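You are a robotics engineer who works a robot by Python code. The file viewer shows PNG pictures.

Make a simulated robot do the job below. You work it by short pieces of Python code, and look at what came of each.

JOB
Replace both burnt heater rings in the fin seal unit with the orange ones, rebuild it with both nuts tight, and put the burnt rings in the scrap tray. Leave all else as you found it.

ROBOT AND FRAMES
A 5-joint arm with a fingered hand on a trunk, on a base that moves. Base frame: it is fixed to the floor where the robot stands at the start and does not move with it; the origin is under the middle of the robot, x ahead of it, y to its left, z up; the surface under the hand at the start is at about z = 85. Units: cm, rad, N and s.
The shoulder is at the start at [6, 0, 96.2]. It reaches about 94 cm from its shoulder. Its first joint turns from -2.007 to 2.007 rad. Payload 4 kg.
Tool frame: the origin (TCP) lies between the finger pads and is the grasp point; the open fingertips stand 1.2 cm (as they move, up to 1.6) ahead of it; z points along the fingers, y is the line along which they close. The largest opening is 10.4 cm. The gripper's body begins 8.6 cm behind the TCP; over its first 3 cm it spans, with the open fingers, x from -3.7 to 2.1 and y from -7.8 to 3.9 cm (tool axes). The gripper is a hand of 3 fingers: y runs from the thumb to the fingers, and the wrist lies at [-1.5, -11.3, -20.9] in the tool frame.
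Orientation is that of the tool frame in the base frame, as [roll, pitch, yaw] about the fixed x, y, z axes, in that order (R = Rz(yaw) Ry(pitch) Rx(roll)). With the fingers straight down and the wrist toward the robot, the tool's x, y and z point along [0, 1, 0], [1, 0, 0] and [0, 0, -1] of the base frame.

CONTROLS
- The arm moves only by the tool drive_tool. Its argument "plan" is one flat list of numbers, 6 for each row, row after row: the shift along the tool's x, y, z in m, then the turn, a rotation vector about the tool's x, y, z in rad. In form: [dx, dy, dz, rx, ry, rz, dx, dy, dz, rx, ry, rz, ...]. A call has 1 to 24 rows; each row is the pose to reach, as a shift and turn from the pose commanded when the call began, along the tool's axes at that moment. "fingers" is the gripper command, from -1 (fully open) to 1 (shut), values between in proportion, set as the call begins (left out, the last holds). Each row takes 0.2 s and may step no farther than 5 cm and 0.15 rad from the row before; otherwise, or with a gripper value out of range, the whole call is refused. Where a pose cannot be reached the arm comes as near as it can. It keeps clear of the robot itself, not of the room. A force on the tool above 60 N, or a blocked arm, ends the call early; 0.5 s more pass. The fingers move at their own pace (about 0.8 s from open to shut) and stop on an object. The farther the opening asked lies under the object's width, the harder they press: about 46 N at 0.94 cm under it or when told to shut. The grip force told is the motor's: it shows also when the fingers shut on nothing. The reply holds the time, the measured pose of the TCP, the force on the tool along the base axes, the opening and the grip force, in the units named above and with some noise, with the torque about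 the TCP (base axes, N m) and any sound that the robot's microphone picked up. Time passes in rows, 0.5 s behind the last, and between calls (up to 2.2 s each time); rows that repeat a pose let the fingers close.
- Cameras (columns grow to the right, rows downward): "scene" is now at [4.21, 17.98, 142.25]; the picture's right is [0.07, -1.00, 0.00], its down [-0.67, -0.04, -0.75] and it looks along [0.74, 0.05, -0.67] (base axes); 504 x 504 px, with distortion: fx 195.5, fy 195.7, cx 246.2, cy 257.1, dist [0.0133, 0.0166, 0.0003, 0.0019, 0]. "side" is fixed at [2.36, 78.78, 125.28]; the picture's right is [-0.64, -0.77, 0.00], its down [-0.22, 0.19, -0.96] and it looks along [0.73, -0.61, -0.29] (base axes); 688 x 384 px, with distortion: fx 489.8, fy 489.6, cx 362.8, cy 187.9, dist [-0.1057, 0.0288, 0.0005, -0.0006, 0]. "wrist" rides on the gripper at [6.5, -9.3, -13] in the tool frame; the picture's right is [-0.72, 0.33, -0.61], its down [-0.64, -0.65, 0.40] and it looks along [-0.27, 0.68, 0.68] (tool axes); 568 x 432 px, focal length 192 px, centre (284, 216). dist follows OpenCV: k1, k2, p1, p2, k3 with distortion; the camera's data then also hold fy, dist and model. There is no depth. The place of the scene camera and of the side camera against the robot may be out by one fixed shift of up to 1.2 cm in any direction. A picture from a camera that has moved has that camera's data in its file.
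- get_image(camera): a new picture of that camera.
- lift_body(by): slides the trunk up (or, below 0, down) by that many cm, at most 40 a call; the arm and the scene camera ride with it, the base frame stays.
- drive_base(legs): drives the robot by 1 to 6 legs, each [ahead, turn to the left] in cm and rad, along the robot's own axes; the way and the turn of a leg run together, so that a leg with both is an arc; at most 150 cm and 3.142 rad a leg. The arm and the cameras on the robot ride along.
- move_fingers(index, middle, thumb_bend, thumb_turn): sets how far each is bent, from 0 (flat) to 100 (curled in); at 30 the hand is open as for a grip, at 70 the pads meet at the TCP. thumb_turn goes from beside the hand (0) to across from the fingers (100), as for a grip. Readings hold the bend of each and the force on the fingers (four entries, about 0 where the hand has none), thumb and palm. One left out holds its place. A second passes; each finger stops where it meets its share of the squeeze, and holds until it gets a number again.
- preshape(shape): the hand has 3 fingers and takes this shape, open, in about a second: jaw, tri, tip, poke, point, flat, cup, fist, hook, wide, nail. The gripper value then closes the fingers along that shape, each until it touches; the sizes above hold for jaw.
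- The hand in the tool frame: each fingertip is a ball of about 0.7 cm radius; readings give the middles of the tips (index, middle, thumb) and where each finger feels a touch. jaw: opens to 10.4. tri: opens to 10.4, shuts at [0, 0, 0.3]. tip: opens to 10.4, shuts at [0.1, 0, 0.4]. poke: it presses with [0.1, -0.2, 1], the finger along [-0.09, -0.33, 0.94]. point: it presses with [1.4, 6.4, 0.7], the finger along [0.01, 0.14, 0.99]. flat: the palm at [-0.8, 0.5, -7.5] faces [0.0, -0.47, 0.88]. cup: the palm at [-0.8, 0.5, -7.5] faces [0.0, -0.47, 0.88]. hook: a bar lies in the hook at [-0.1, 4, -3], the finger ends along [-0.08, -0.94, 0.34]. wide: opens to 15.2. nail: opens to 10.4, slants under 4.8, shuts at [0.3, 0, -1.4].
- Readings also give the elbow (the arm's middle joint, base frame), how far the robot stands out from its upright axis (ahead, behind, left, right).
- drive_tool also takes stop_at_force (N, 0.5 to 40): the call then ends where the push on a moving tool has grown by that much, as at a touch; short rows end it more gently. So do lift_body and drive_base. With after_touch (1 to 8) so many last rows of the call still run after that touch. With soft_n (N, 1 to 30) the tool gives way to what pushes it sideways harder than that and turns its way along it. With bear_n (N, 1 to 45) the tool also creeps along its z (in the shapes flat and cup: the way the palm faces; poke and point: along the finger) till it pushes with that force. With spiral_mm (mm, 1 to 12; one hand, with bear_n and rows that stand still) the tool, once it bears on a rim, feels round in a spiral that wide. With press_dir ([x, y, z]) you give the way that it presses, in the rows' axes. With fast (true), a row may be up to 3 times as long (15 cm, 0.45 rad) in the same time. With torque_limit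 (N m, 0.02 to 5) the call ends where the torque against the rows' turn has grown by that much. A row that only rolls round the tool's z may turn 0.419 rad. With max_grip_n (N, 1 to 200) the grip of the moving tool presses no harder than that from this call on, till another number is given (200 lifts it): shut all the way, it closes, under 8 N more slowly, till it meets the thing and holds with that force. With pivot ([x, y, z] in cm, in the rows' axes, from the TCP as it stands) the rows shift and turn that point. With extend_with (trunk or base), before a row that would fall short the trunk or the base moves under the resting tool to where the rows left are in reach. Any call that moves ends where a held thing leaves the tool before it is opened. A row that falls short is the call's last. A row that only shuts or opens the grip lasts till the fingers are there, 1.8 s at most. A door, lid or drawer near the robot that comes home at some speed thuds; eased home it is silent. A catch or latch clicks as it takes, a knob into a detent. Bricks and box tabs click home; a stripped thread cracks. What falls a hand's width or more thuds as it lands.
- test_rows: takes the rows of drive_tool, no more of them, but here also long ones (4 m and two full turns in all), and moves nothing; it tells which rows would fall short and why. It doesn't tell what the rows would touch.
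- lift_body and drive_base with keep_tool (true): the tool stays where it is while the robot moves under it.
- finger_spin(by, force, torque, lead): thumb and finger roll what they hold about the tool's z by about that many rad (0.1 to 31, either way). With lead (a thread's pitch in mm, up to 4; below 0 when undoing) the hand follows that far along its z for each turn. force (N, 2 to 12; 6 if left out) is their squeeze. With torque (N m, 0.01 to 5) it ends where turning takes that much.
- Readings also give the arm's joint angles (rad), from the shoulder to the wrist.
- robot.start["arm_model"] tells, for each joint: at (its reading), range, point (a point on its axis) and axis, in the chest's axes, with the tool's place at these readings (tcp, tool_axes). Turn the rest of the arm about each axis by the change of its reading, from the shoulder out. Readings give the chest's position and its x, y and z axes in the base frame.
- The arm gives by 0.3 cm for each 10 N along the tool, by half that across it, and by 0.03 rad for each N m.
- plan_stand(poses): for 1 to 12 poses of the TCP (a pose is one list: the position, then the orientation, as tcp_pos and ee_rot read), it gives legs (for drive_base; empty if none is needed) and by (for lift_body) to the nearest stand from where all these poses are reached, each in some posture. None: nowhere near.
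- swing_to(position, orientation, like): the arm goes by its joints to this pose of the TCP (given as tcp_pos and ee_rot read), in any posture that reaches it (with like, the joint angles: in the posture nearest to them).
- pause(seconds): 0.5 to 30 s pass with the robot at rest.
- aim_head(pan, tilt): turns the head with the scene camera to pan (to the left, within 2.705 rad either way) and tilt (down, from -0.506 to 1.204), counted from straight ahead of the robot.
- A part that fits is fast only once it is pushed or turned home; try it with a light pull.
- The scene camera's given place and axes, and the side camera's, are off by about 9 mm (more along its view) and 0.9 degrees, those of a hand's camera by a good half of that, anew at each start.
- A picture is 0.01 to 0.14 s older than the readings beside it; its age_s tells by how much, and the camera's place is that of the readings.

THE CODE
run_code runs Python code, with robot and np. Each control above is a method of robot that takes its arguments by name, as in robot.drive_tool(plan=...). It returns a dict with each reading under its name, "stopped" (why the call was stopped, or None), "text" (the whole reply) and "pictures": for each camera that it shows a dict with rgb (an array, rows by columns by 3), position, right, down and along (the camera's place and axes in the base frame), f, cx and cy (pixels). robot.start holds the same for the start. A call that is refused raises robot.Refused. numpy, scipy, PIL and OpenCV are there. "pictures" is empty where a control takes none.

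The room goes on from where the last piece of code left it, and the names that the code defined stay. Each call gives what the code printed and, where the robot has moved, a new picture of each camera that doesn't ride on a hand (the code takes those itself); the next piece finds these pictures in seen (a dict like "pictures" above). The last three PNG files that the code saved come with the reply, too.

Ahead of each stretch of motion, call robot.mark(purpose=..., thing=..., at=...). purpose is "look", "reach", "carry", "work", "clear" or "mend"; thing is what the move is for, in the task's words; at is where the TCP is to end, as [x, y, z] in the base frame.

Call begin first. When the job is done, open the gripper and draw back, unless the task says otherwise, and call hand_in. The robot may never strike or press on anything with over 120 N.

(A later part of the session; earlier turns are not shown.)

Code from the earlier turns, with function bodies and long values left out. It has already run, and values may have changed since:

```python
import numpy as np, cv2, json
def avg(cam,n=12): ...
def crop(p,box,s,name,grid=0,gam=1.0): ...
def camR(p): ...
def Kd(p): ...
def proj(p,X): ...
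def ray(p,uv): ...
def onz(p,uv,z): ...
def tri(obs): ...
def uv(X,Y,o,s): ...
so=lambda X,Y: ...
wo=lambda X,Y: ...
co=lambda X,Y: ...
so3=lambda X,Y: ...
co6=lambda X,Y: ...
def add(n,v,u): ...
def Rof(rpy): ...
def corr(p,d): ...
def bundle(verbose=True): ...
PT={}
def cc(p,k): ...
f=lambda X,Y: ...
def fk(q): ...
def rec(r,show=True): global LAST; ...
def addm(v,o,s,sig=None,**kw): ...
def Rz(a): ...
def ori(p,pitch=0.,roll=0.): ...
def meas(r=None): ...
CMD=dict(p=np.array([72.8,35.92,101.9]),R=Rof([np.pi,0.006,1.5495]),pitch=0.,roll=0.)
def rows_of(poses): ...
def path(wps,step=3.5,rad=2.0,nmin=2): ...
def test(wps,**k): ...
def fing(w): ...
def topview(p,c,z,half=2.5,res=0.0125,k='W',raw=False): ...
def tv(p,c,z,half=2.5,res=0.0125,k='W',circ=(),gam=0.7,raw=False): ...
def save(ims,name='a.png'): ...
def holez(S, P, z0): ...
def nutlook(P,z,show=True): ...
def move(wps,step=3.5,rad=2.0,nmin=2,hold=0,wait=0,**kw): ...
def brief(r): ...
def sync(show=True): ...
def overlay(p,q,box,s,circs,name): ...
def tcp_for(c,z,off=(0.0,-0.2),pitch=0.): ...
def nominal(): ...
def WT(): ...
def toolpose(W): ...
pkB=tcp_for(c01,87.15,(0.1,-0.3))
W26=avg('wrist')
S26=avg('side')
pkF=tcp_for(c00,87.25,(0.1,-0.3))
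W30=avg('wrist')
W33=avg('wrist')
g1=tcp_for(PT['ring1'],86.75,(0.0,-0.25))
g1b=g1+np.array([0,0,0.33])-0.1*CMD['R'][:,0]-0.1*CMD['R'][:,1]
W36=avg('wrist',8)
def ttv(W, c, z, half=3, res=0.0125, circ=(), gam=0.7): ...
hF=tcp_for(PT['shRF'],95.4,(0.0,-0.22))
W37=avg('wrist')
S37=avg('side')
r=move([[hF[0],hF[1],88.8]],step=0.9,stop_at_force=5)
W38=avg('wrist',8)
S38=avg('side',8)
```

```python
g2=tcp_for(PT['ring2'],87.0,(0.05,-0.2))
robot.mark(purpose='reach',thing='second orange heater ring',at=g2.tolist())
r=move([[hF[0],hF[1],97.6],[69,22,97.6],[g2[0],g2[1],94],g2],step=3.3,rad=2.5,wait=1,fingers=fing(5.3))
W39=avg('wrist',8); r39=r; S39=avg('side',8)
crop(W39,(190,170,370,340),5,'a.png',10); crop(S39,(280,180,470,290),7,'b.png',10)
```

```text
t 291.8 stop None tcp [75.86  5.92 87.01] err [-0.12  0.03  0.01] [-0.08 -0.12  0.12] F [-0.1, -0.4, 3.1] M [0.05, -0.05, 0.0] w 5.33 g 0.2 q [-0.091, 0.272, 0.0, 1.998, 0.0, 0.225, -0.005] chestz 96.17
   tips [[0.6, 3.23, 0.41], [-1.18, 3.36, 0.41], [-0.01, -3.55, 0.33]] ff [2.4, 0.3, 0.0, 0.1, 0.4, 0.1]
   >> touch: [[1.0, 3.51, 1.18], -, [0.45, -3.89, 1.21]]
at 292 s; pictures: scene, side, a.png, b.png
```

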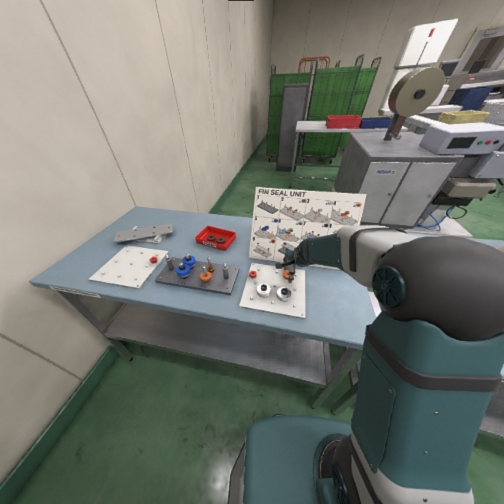

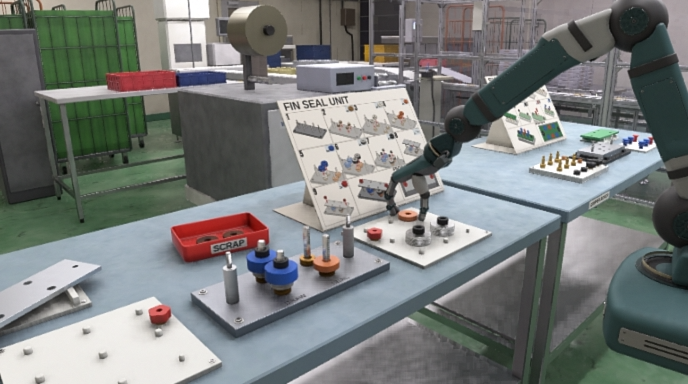

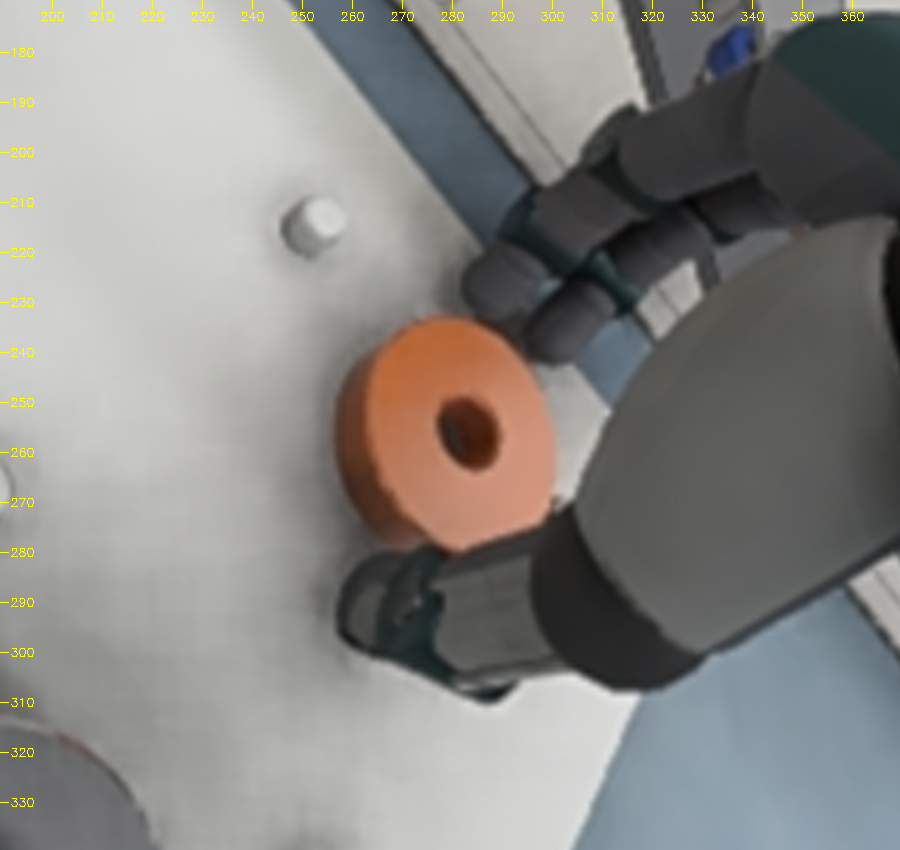

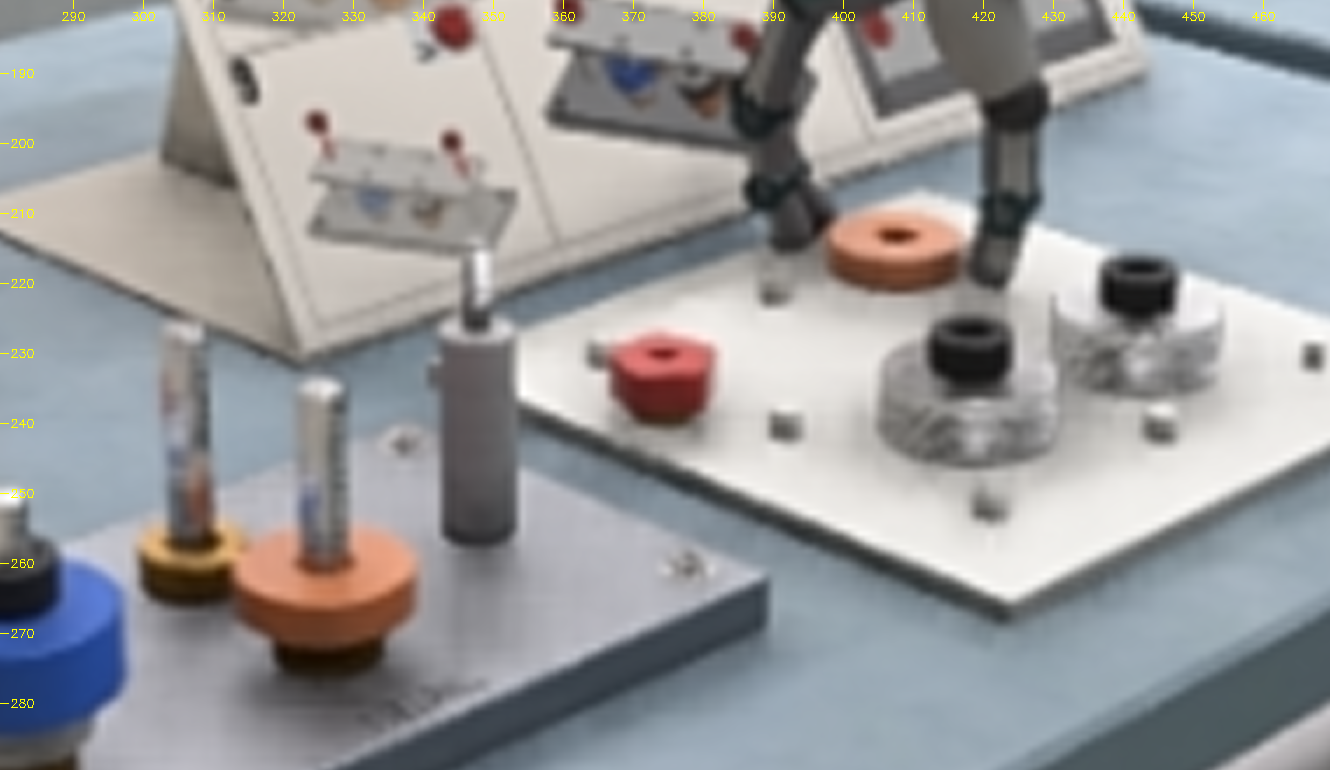

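```python
r=move([g2+[0,0,0.08]],nmin=1,step=5,hold=3,fingers=1,max_grip_n=18)
hB=tcp_for(PT['shRB'],95.4,(0.03,-0.2))
robot.mark(purpose='carry',thing='second orange heater ring',at=[float(hB[0]),float(hB[1]),89.0])
if r['gripper_width']>3.0:
    r=move([g2+[0,0,7],[73,22,97.8],[hB[0],hB[1],97.6],hB],step=3.0,rad=2.5,wait=1,hold=1)
W40=avg('wrist'); S40=avg('side'); r40=r
crop(W40,(190,170,370,340),5,'b.png',10); crop(S40,(275,180,345,270),10,'c.png',10)
save([ttv(W40,(0.0,-0.22),0.05,circ=(0.72,2.15)),ttv(W40,(0.0,-0.22),95.4-87.8,circ=(0.6,1.35))])
```

```text
t 293.3 stop None tcp [75.87  5.94 87.02] err [-0.11  0.05 -0.06] [-0.26  0.07  0.17] F [0.1, -0.1, 0.2] M [0.04, -0.04, -0.01] w 3.35 g 16.0 q [-0.091, 0.272, 0.0, 1.997, 0.0, 0.229, -0.005] chestz 96.16
   tips [[0.56, 2.4, 0.33], [-1.05, 2.18, 0.4], [0.04, -2.8, 0.32]] ff [11.4, 5.4, 0.0, 0.1, 15.6, 0.0]
   >> mean force: [0.77, 0.03, 1.13]
   >> touch: [[0.61, 2.08, 0.48], [-0.95, 1.81, 0.48], [0.0, -2.2, 0.32]]
t 296.7 stop None tcp [70.03 36.74 95.23] err [ 0.01  0.02 -0.17] [-0.39  0.22 -0.06] F [-0.6, -0.5, -0.8] M [-0.03, 0.03, 0.01] w 3.31 g 15.6 q [-0.586, 0.515, 0.0, 1.374, 0.0, 0.614, 0.0] chestz 96.16
   tips [[0.56, 2.4, 0.33], [-1.05, 2.18, 0.4], [0.11, -2.64, 0.3]] ff [11.5, 5.4, 0.0, 0.0, 16.7, 0.0]
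   >> touch: [[0.61, 2.04, 0.49], [-0.87, 1.83, 0.34], [0.11, -2.21, 0.35]]
at 297 s; pictures: scene, side, b.png, c.png, a.png
```

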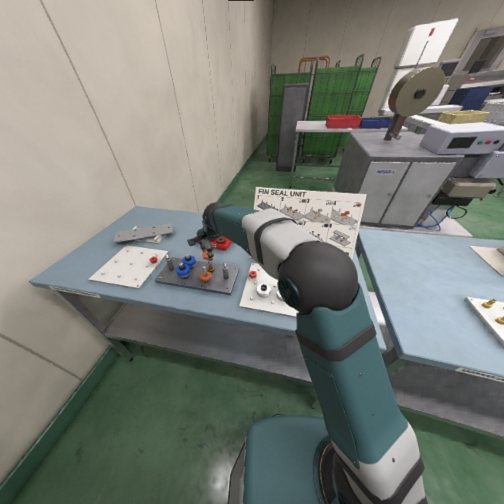

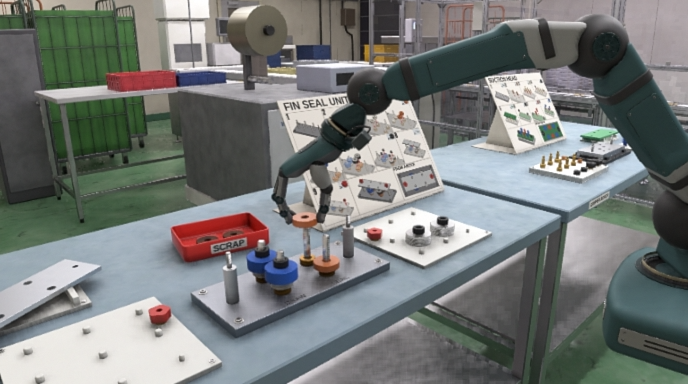

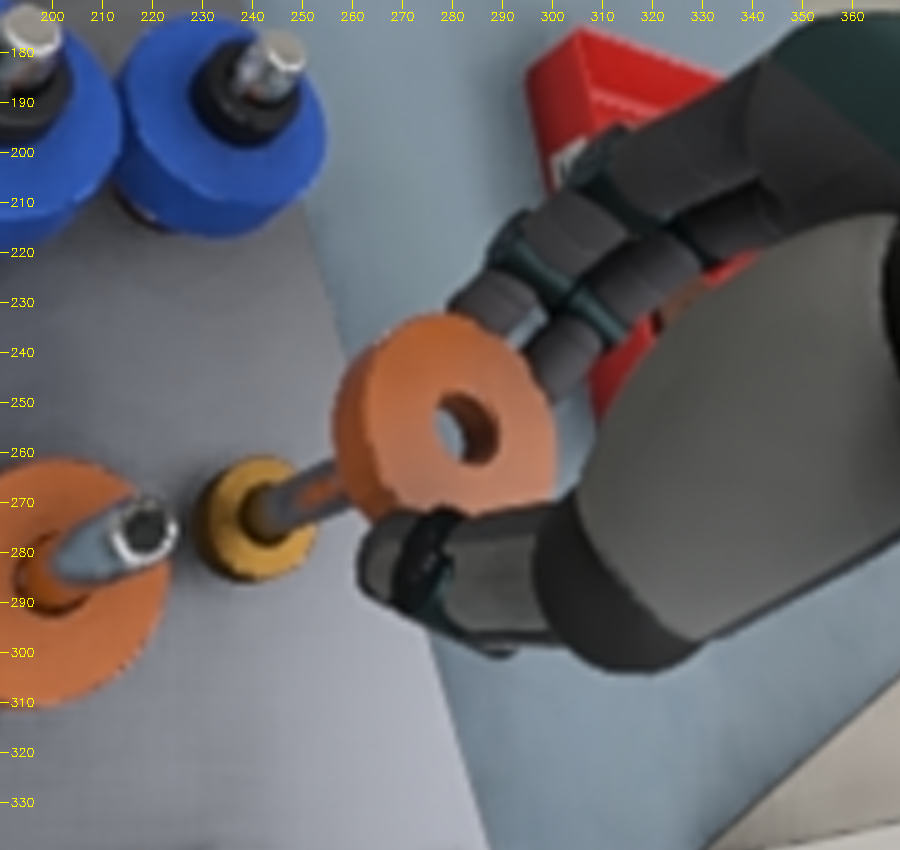

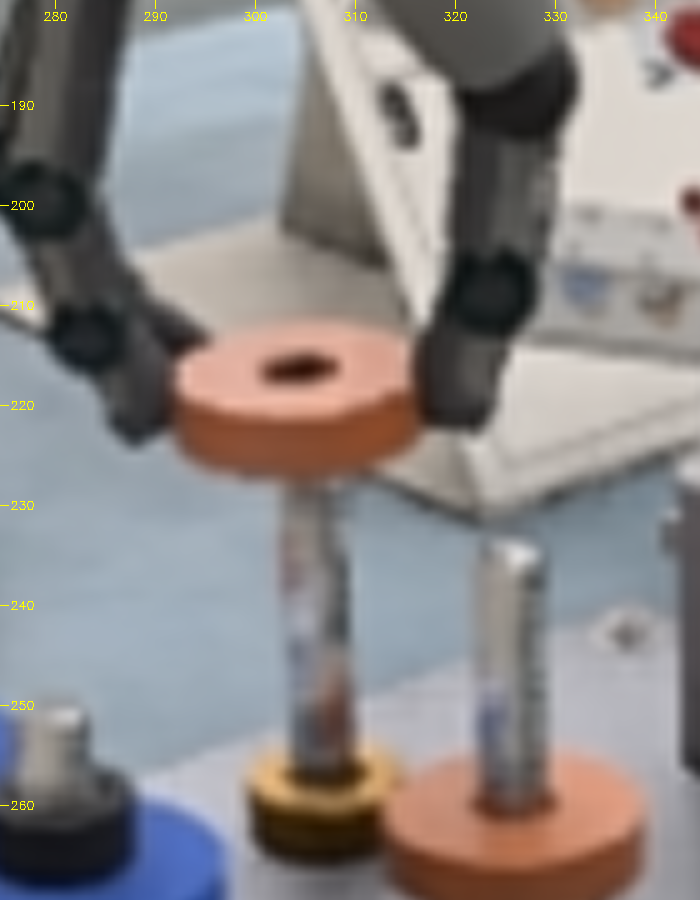

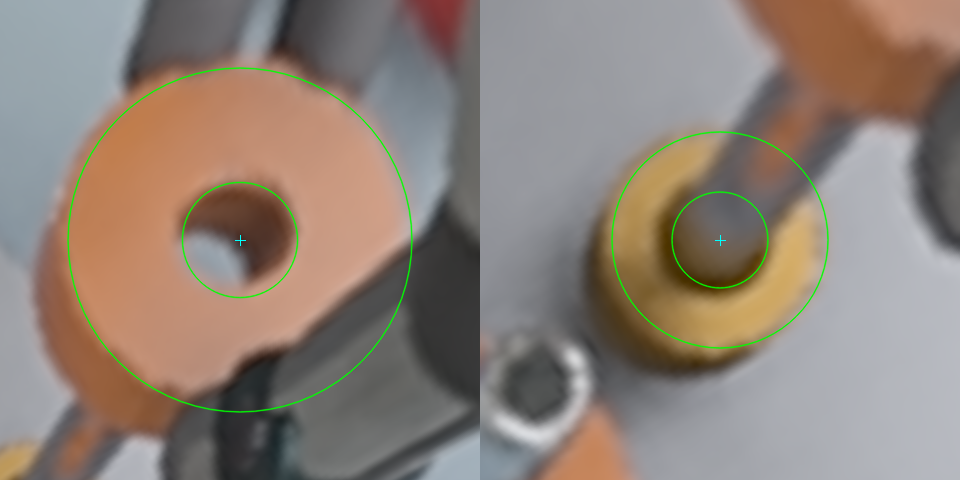

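```python
hB2=hB+[-0.15,-0.04,0]
r=move([hB2-[0,0,0.3],[hB2[0],hB2[1],88.8]],step=0.9,rad=0.2,stop_at_force=5)
W41=avg('wrist',8); S41=avg('side',8)
crop(W41,(190,170,370,340),5,'a.png',10); crop(S41,(275,200,345,290),10,'b.png',10)
```

```text
t 300.4 stop stopped in row 9: the force on the tool changed by as much as was asked; the commanded pose now lies on the row's line, as far along as the tool got tcp [69.83 36.56 88.92] err [-0.04 -0.12  0.12] [ 0.01  0.15 -0.19] F [0.9, -0.4, 1.0] M [0.04, -0.02, -0.04] w 3.31 g 18.3 q [-0.588, 0.564, 0.0, 1.484, 0.0, 0.449, 0.002] chestz 96.16
   tips [[0.56, 2.4, 0.33], [-1.17, 2.16, 0.39], [0.01, -2.7, 0.3]] ff [13.2, 5.6, 0.1, 0.0, 18.7, 0.0]
   >> touch: [[0.55, 1.95, 0.43], [-0.92, 1.66, 0.37], [0.06, -2.26, 0.39]]
   >> stopped in row 9: the force on the tool changed by as much as was asked; the commanded pose now lies on the row's line, as far along as the tool got
at 300 s; pictures: scene, side, a.png, b.png
```

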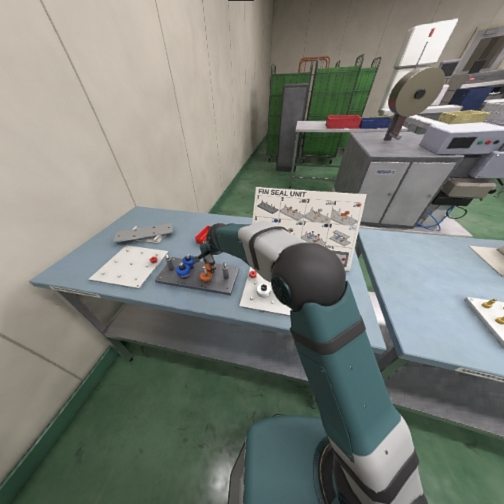

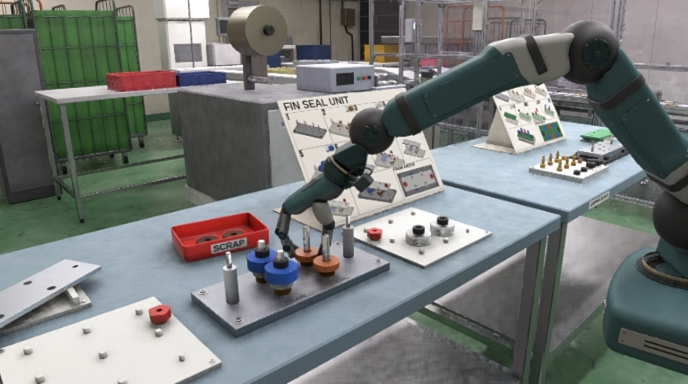

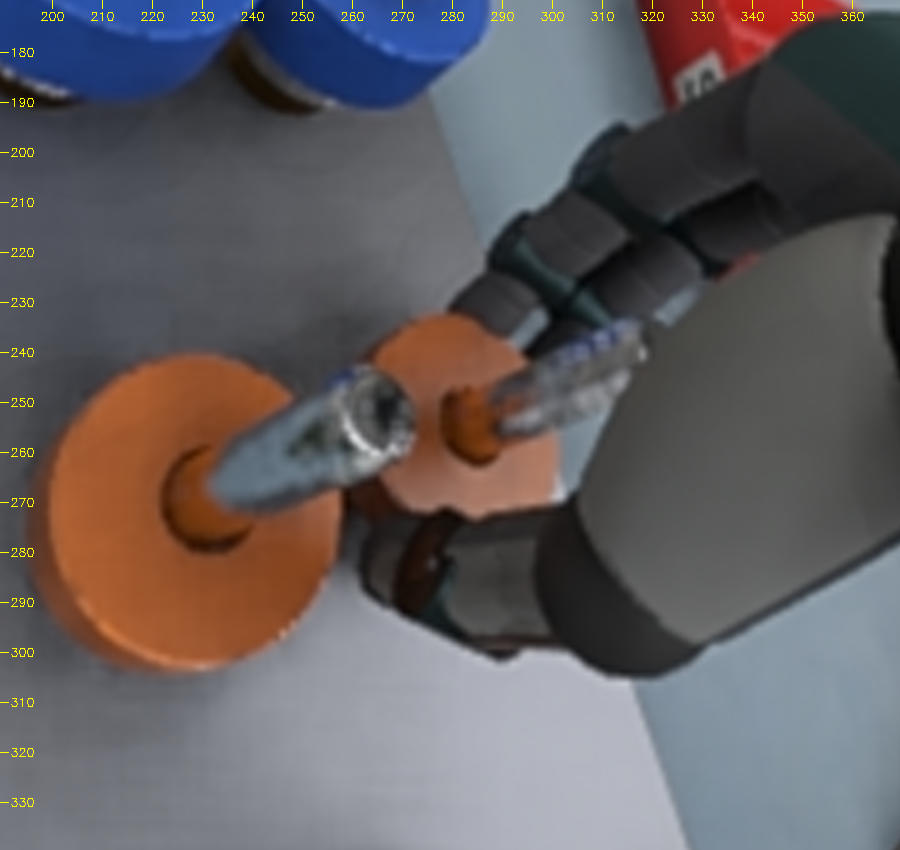

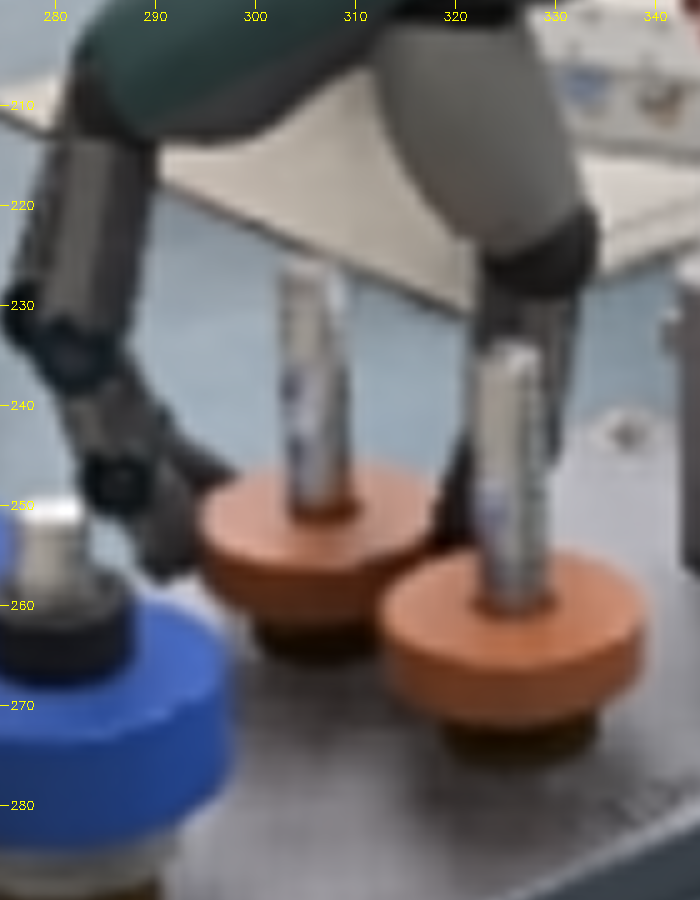

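```python
sync()
p0=CMD['p'].copy()
gq=np.array([pkF[0]+0.05,pkF[1]-0.05,87.35])
robot.mark(purpose='reach',thing='front seal roller with its collar',at=gq.tolist())
r=move([[p0[0],p0[1],97.6],[67.5,24,97.6],[gq[0],gq[1],94],gq],step=3.3,rad=2.5,wait=1,fingers=fing(5.9))
W42=avg('wrist',8); r42=r; S42=avg('side',8)
crop(W42,(190,170,370,340),5,'a.png',10); crop(S42,(280,180,470,290),7,'b.png',10)
save([ttv(W42,(0.08,-0.25),-0.45,circ=(1.15,2.5)),ttv(W42,(0.08,-0.25),-1.6,circ=(0.72,1.15))],'c.png')
```

```text
sync [69.87 36.67 88.97] d [-0.01 -0.02  0.17] [0.03 0.03 0.02]
t 304.5 stop None tcp [65.32 13.57 87.69] err [0.05 0.01 0.34] [-0.29  0.27  0.02] F [-1.0, -0.2, -1.1] M [-0.02, 0.04, 0.02] w 6.1 g 0.1 q [-0.318, 0.105, 0.0, 2.201, 0.0, 0.194, -0.003] chestz 96.16
   tips [[0.56, 3.78, 0.45], [-1.08, 3.66, 0.4], [-0.06, -3.73, 0.33]] ff [0.0, 0.0, 0.0, 0.1, 0.0, 0.1]
at 305 s; pictures: scene, side, a.png, b.png, c.png
```

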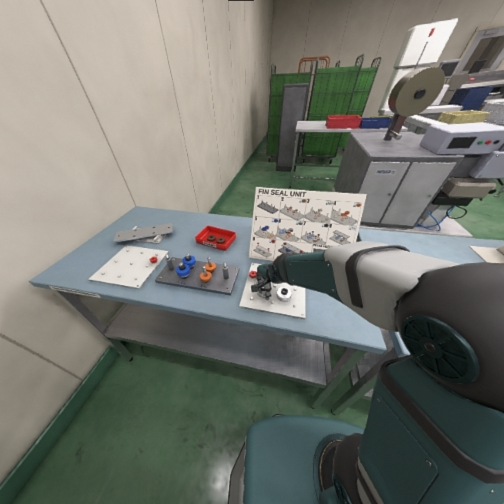

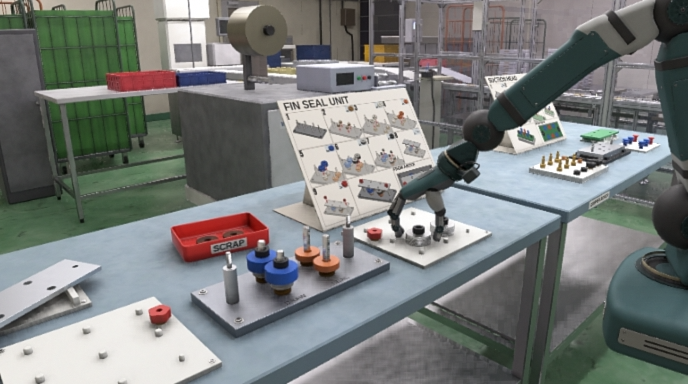

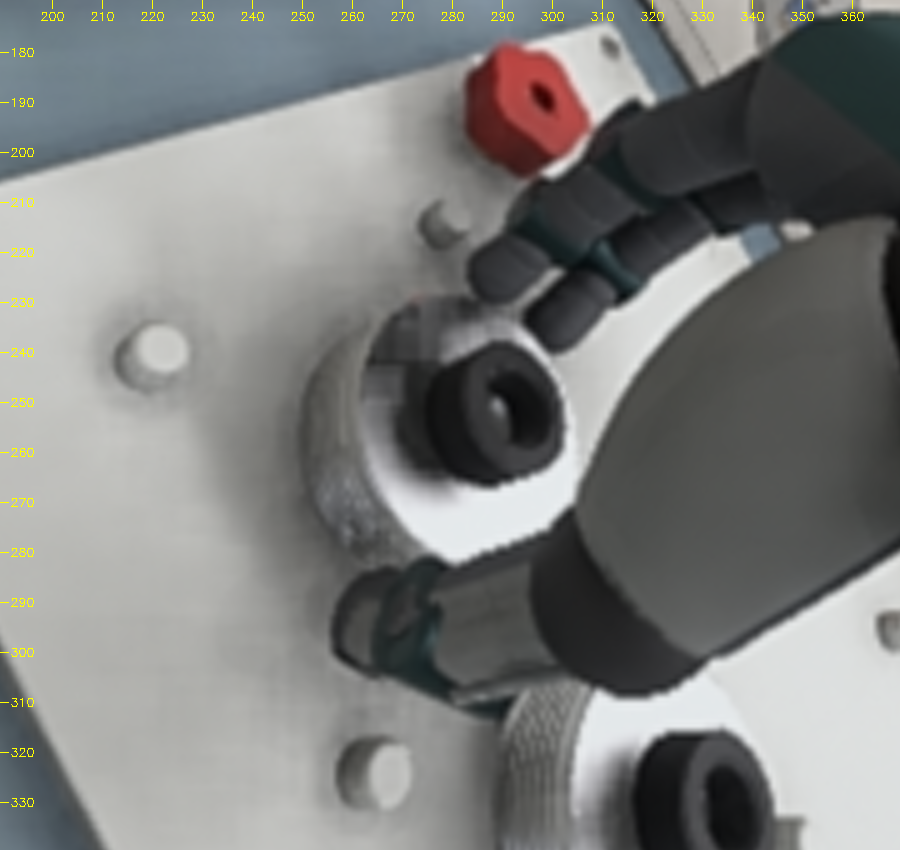

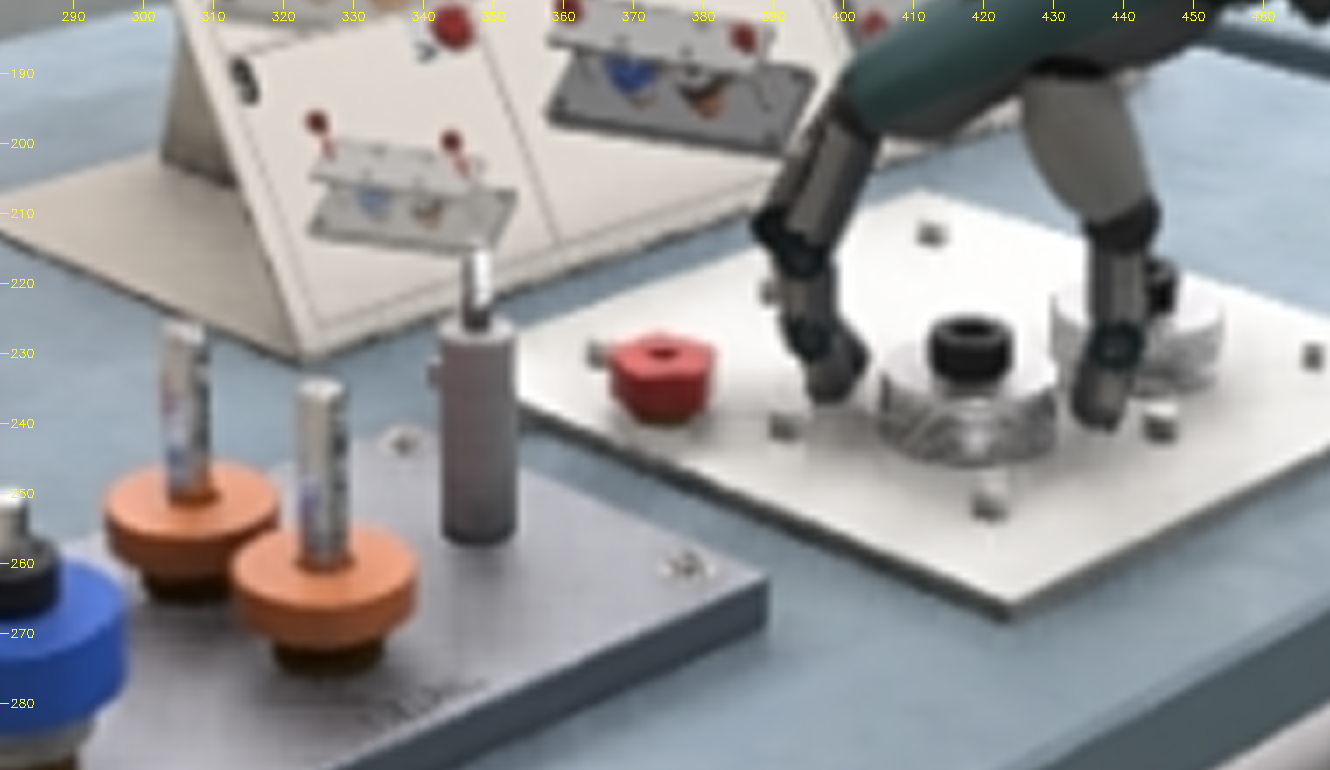

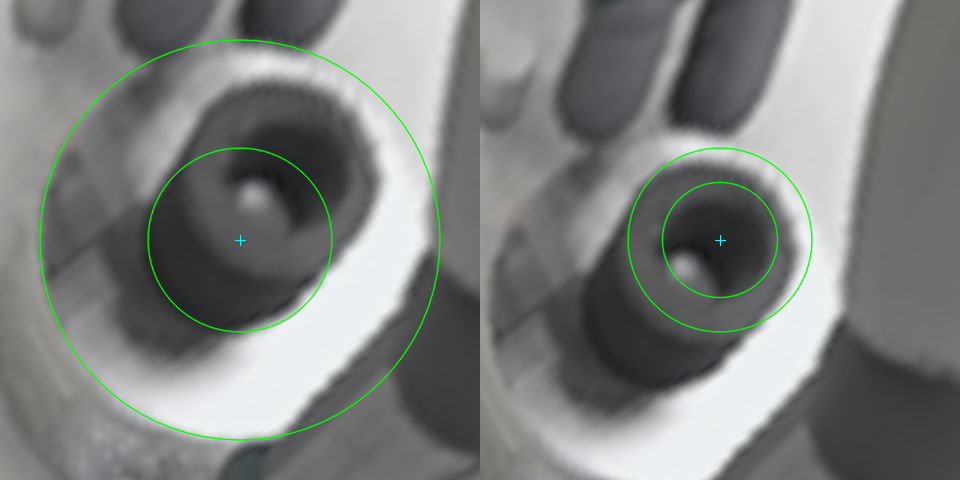

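```python
r=move([gq],nmin=1,step=5,fingers=1,max_grip_n=25)
hF=tcp_for(PT['shRF'],96.1,(0.05,-0.28))
robot.mark(purpose='carry',thing='front seal roller with its collar',at=[float(hF[0]),float(hF[1]),90.6])
if r['gripper_width']>3.0:
    r=move([gq+[0,0,7.5],[64.6,23,98],[hF[0],hF[1],98],hF],step=2.6,rad=2.5,wait=1,hold=1)
W43=avg('wrist'); S43=avg('side'); r43=r
a=crop(W26,(200,190,330,320),5,'b.png',10);b=crop(W43,(200,190,330,320),5,'b.png',10); save([a,b],'b.png')
a=crop(S26,(295,195,355,280),10,'c.png',10);b=crop(S43,(295,195,355,280),10,'c.png',10); save([a,b],'c.png')
save([ttv(W43,(0.05,-0.28),-0.25,circ=(1.15,2.5)),ttv(W43,(0.05,-0.28),-1.35,circ=(0.72,1.15)),ttv(W43,(0.05,-0.28),96.0-89.0,circ=(0.6,2.15))])
```

```text
t 306.0 stop None tcp [65.3  13.57 87.67] err [0.03 0.01 0.32] [-0.23  0.17  0.02] F [0.4, -0.3, 0.6] M [-0.03, 0.03, -0.02] w 3.9 g 25.3 q [-0.318, 0.105, 0.0, 2.203, 0.0, 0.192, -0.003] chestz 96.16
   tips [[0.6, 2.7, 0.39], [-1.18, 2.5, 0.44], [0.0, -3.13, 0.27]] ff [15.9, 6.6, 0.0, 0.0, 22.6, 0.0]
   >> mean force: [0.01, -0.07, 0.03]
   >> touch: [[0.62, 2.27, 0.45], [-0.92, 2.09, 0.39], [0.0, -2.54, 0.31]]
t 309.4 stop None tcp [64.74 36.51 96.21] err [-0.05  0.07  0.11] [-0.15  0.05  0.09] F [0.7, -0.5, -3.3] M [0.02, -0.02, 0.0] w 3.74 g 25.3 q [-0.642, 0.396, 0.0, 1.532, 0.0, 0.569, -0.003] chestz 96.16
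   tips [[0.78, 2.72, 0.41], [-1.18, 2.5, 0.44], [0.0, -3.13, 0.27]] ff [15.9, 6.9, 0.1, 0.1, 22.9, 0.1]
   >> touch: [[0.58, 2.28, 0.4], [-0.93, 2.09, 0.43], [0.0, -2.58, 0.3]]
at 309 s; pictures: scene, side, b.png, c.png, a.png
```

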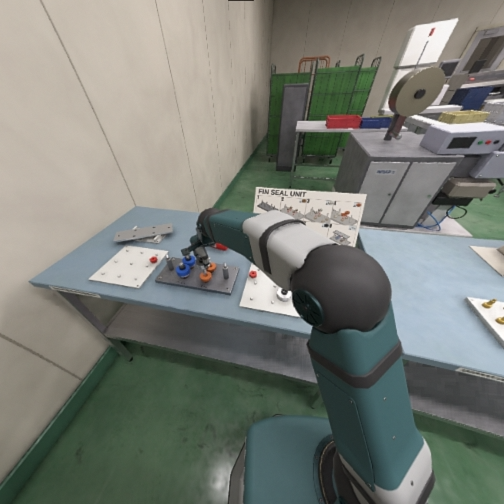

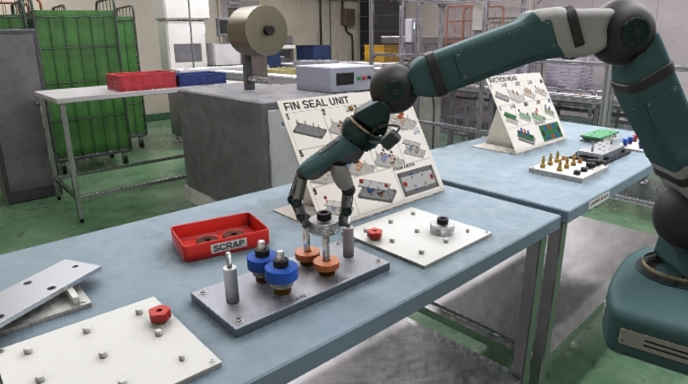

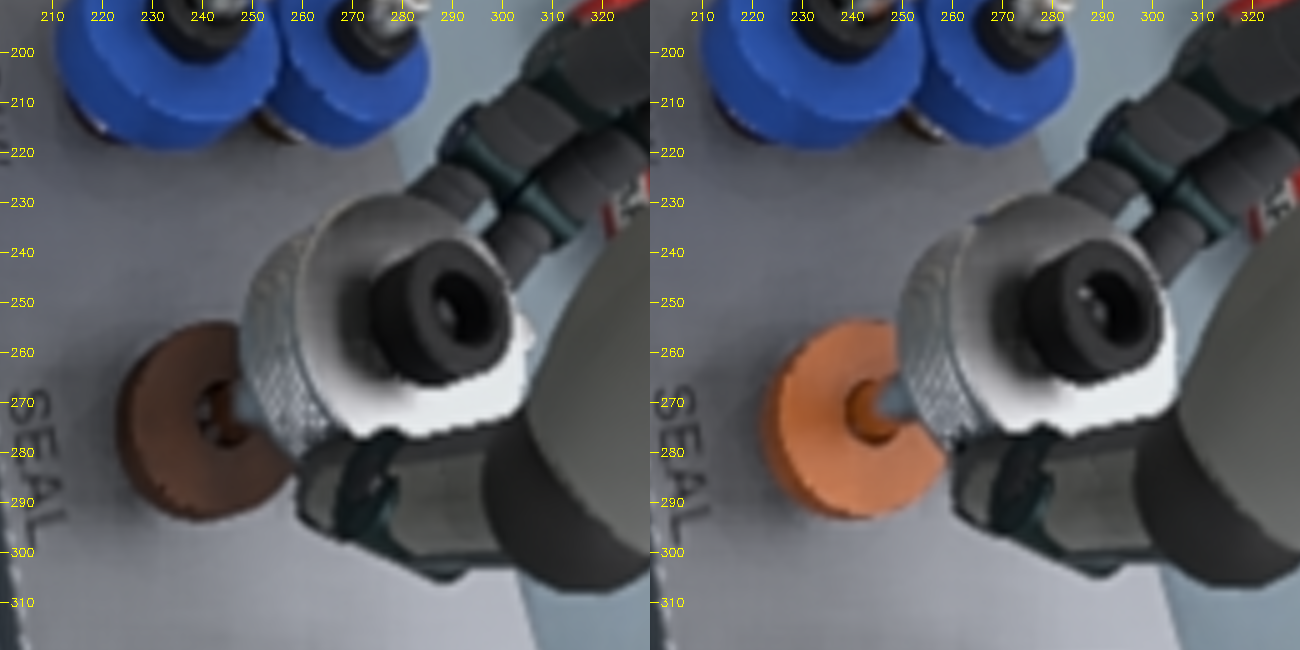

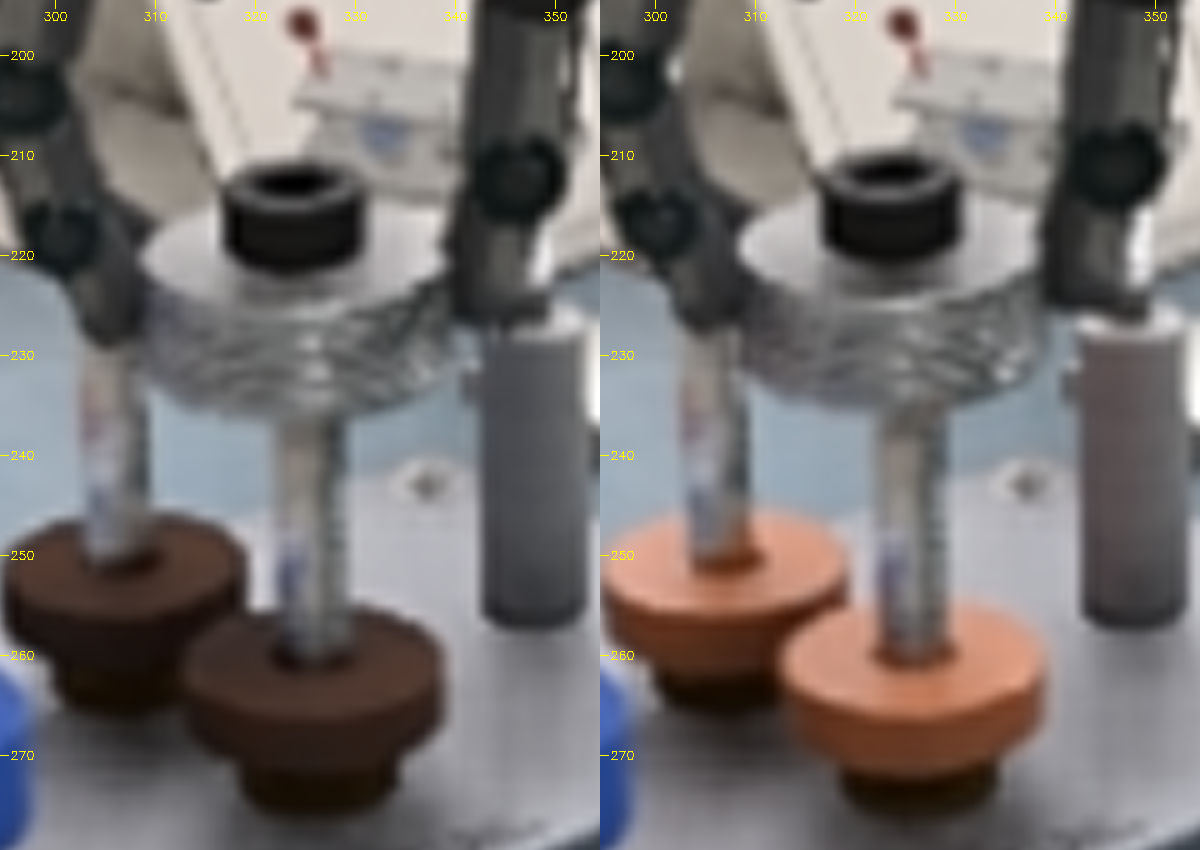

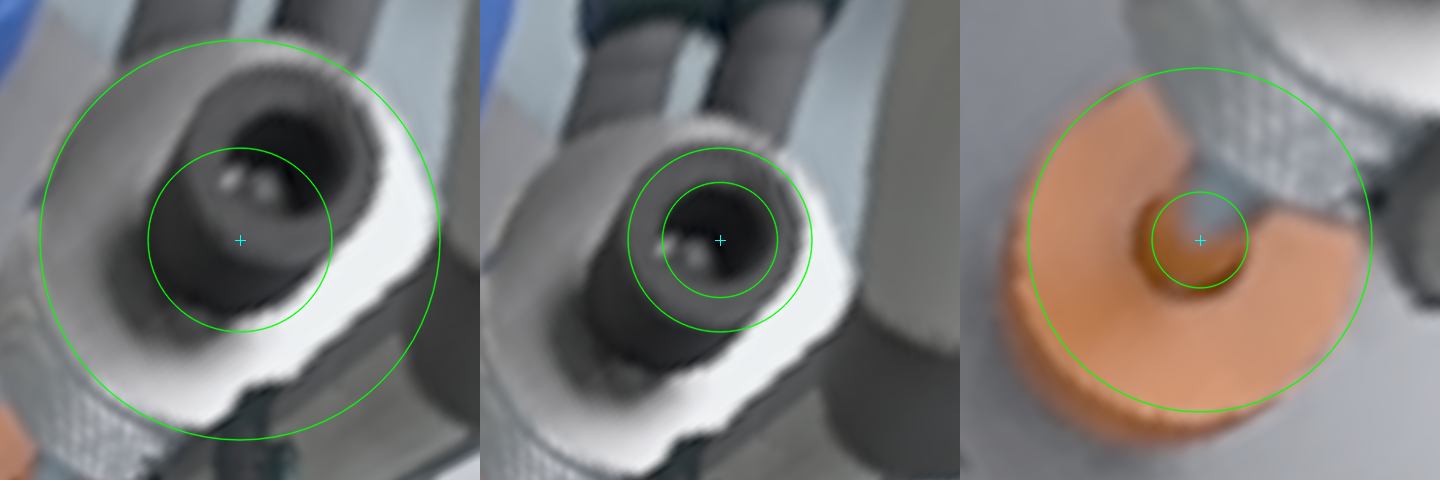

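```python
h2=hF+[-0.2,-0.03,0]
r=move([h2-[0,0,0.3],[h2[0],h2[1],90.45]],step=0.8,rad=0.2,stop_at_force=7)
W44=avg('wrist',8); S44=avg('side',8)
crop(W44,(190,170,370,340),5,'a.png',10); crop(S44,(290,200,360,290),10,'b.png',10)
```

```text
t 312.8 stop stopped in row 9: the force on the tool changed by as much as was asked; the commanded pose now lies on the row's line, as far along as the tool got tcp [64.66 36.33 90.81] err [ 0.07 -0.08  0.36] [-0.1  -0.07  0.02] F [0.7, -1.3, -0.7] M [0.04, -0.06, 0.03] w 3.38 g 25.5 q [-0.644, 0.442, 0.0, 1.623, 0.0, 0.431, -0.002] chestz 96.16
   tips [[0.62, 2.48, 0.37], [-1.13, 2.3, 0.37], [0.14, -2.91, 0.35]] ff [16.1, 7.8, 0.1, 0.0, 24.3, 0.0]
   >> touch: [[0.69, 2.35, 0.36], [-0.85, 2.08, 0.72], [0.09, -2.59, 0.3]]
   >> stopped in row 9: the force on the tool changed by as much as was asked; the commanded pose now lies on the row's line, as far along as the tool got
at 313 s; pictures: scene, side, a.png, b.png
```

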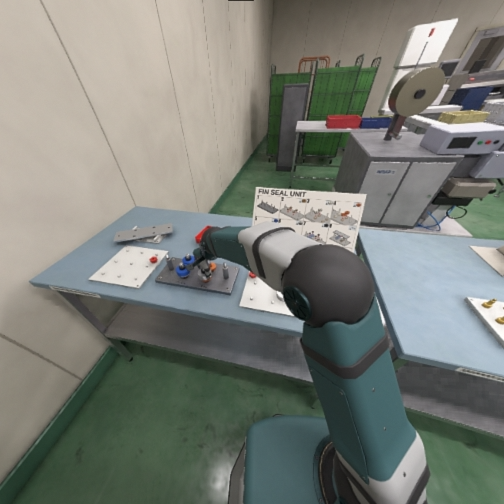

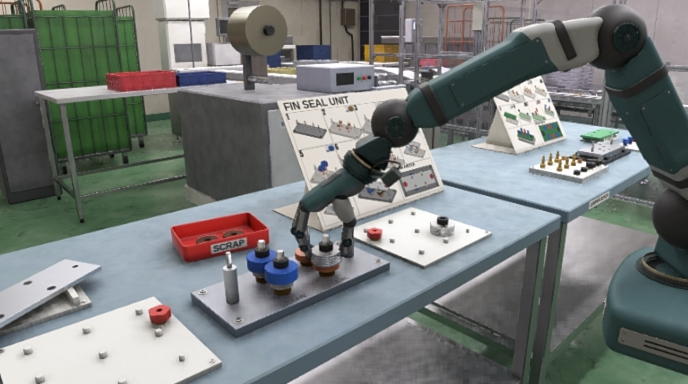

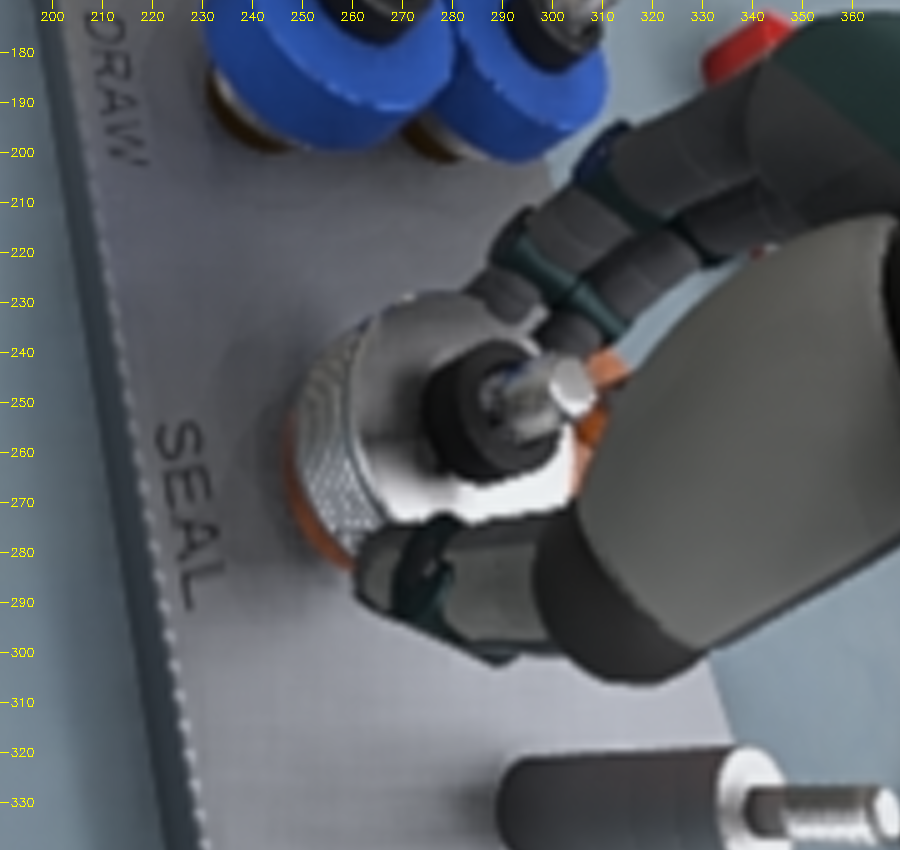

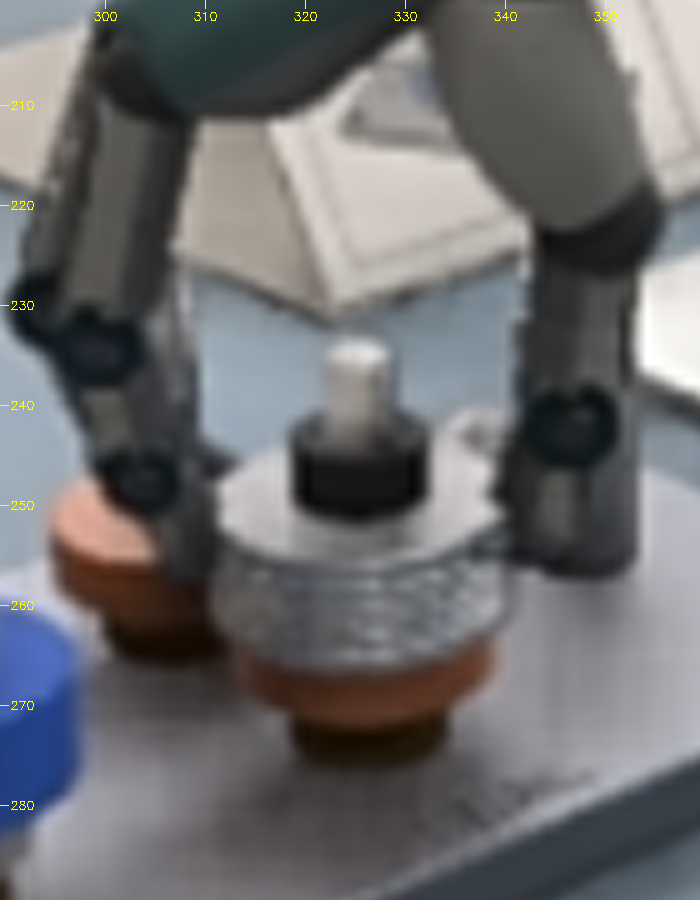

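```python
sync(); p0=CMD['p'].copy()
gq=np.array([pkB[0],pkB[1],87.25])
robot.mark(purpose='reach',thing='rear seal roller with its collar',at=gq.tolist())
r=move([[p0[0],p0[1],97.3],[64.8,22,97.3],[gq[0],gq[1],94],gq],step=3.3,rad=2.5,wait=1,fingers=fing(5.9))
W45=avg('wrist',8); r45=r; S45=avg('side',8)
crop(W45,(190,170,370,340),5,'a.png',10); crop(S45,(280,180,470,290),7,'b.png',10)
save([ttv(W45,(0.08,-0.25),-0.25,circ=(1.15,2.5)),ttv(W45,(0.08,-0.25),-1.35,circ=(0.72,1.15))],'c.png')
```

```text
sync [64.6  36.45 90.7 ] d [0.01 0.04 0.25] [ 0.    0.   -0.01]
t 317.1 stop None tcp [65.74  5.93 87.07] err [ 0.03 -0.18 -0.18] [-0.14  0.04 -0.1 ] F [0.0, 0.4, -0.3] M [-0.03, 0.0, 0.0] w 5.91 g 0.1 q [-0.162, 0.026, 0.0, 2.311, 0.0, 0.159, -0.002] chestz 96.16
   tips [[0.58, 3.66, 0.35], [-1.05, 3.7, 0.38], [0.02, -3.8, 0.29]] ff [0.1, 0.1, 0.0, 0.0, 0.1, 0.1]
at 317 s; pictures: scene, side, a.png, b.png, c.png
```

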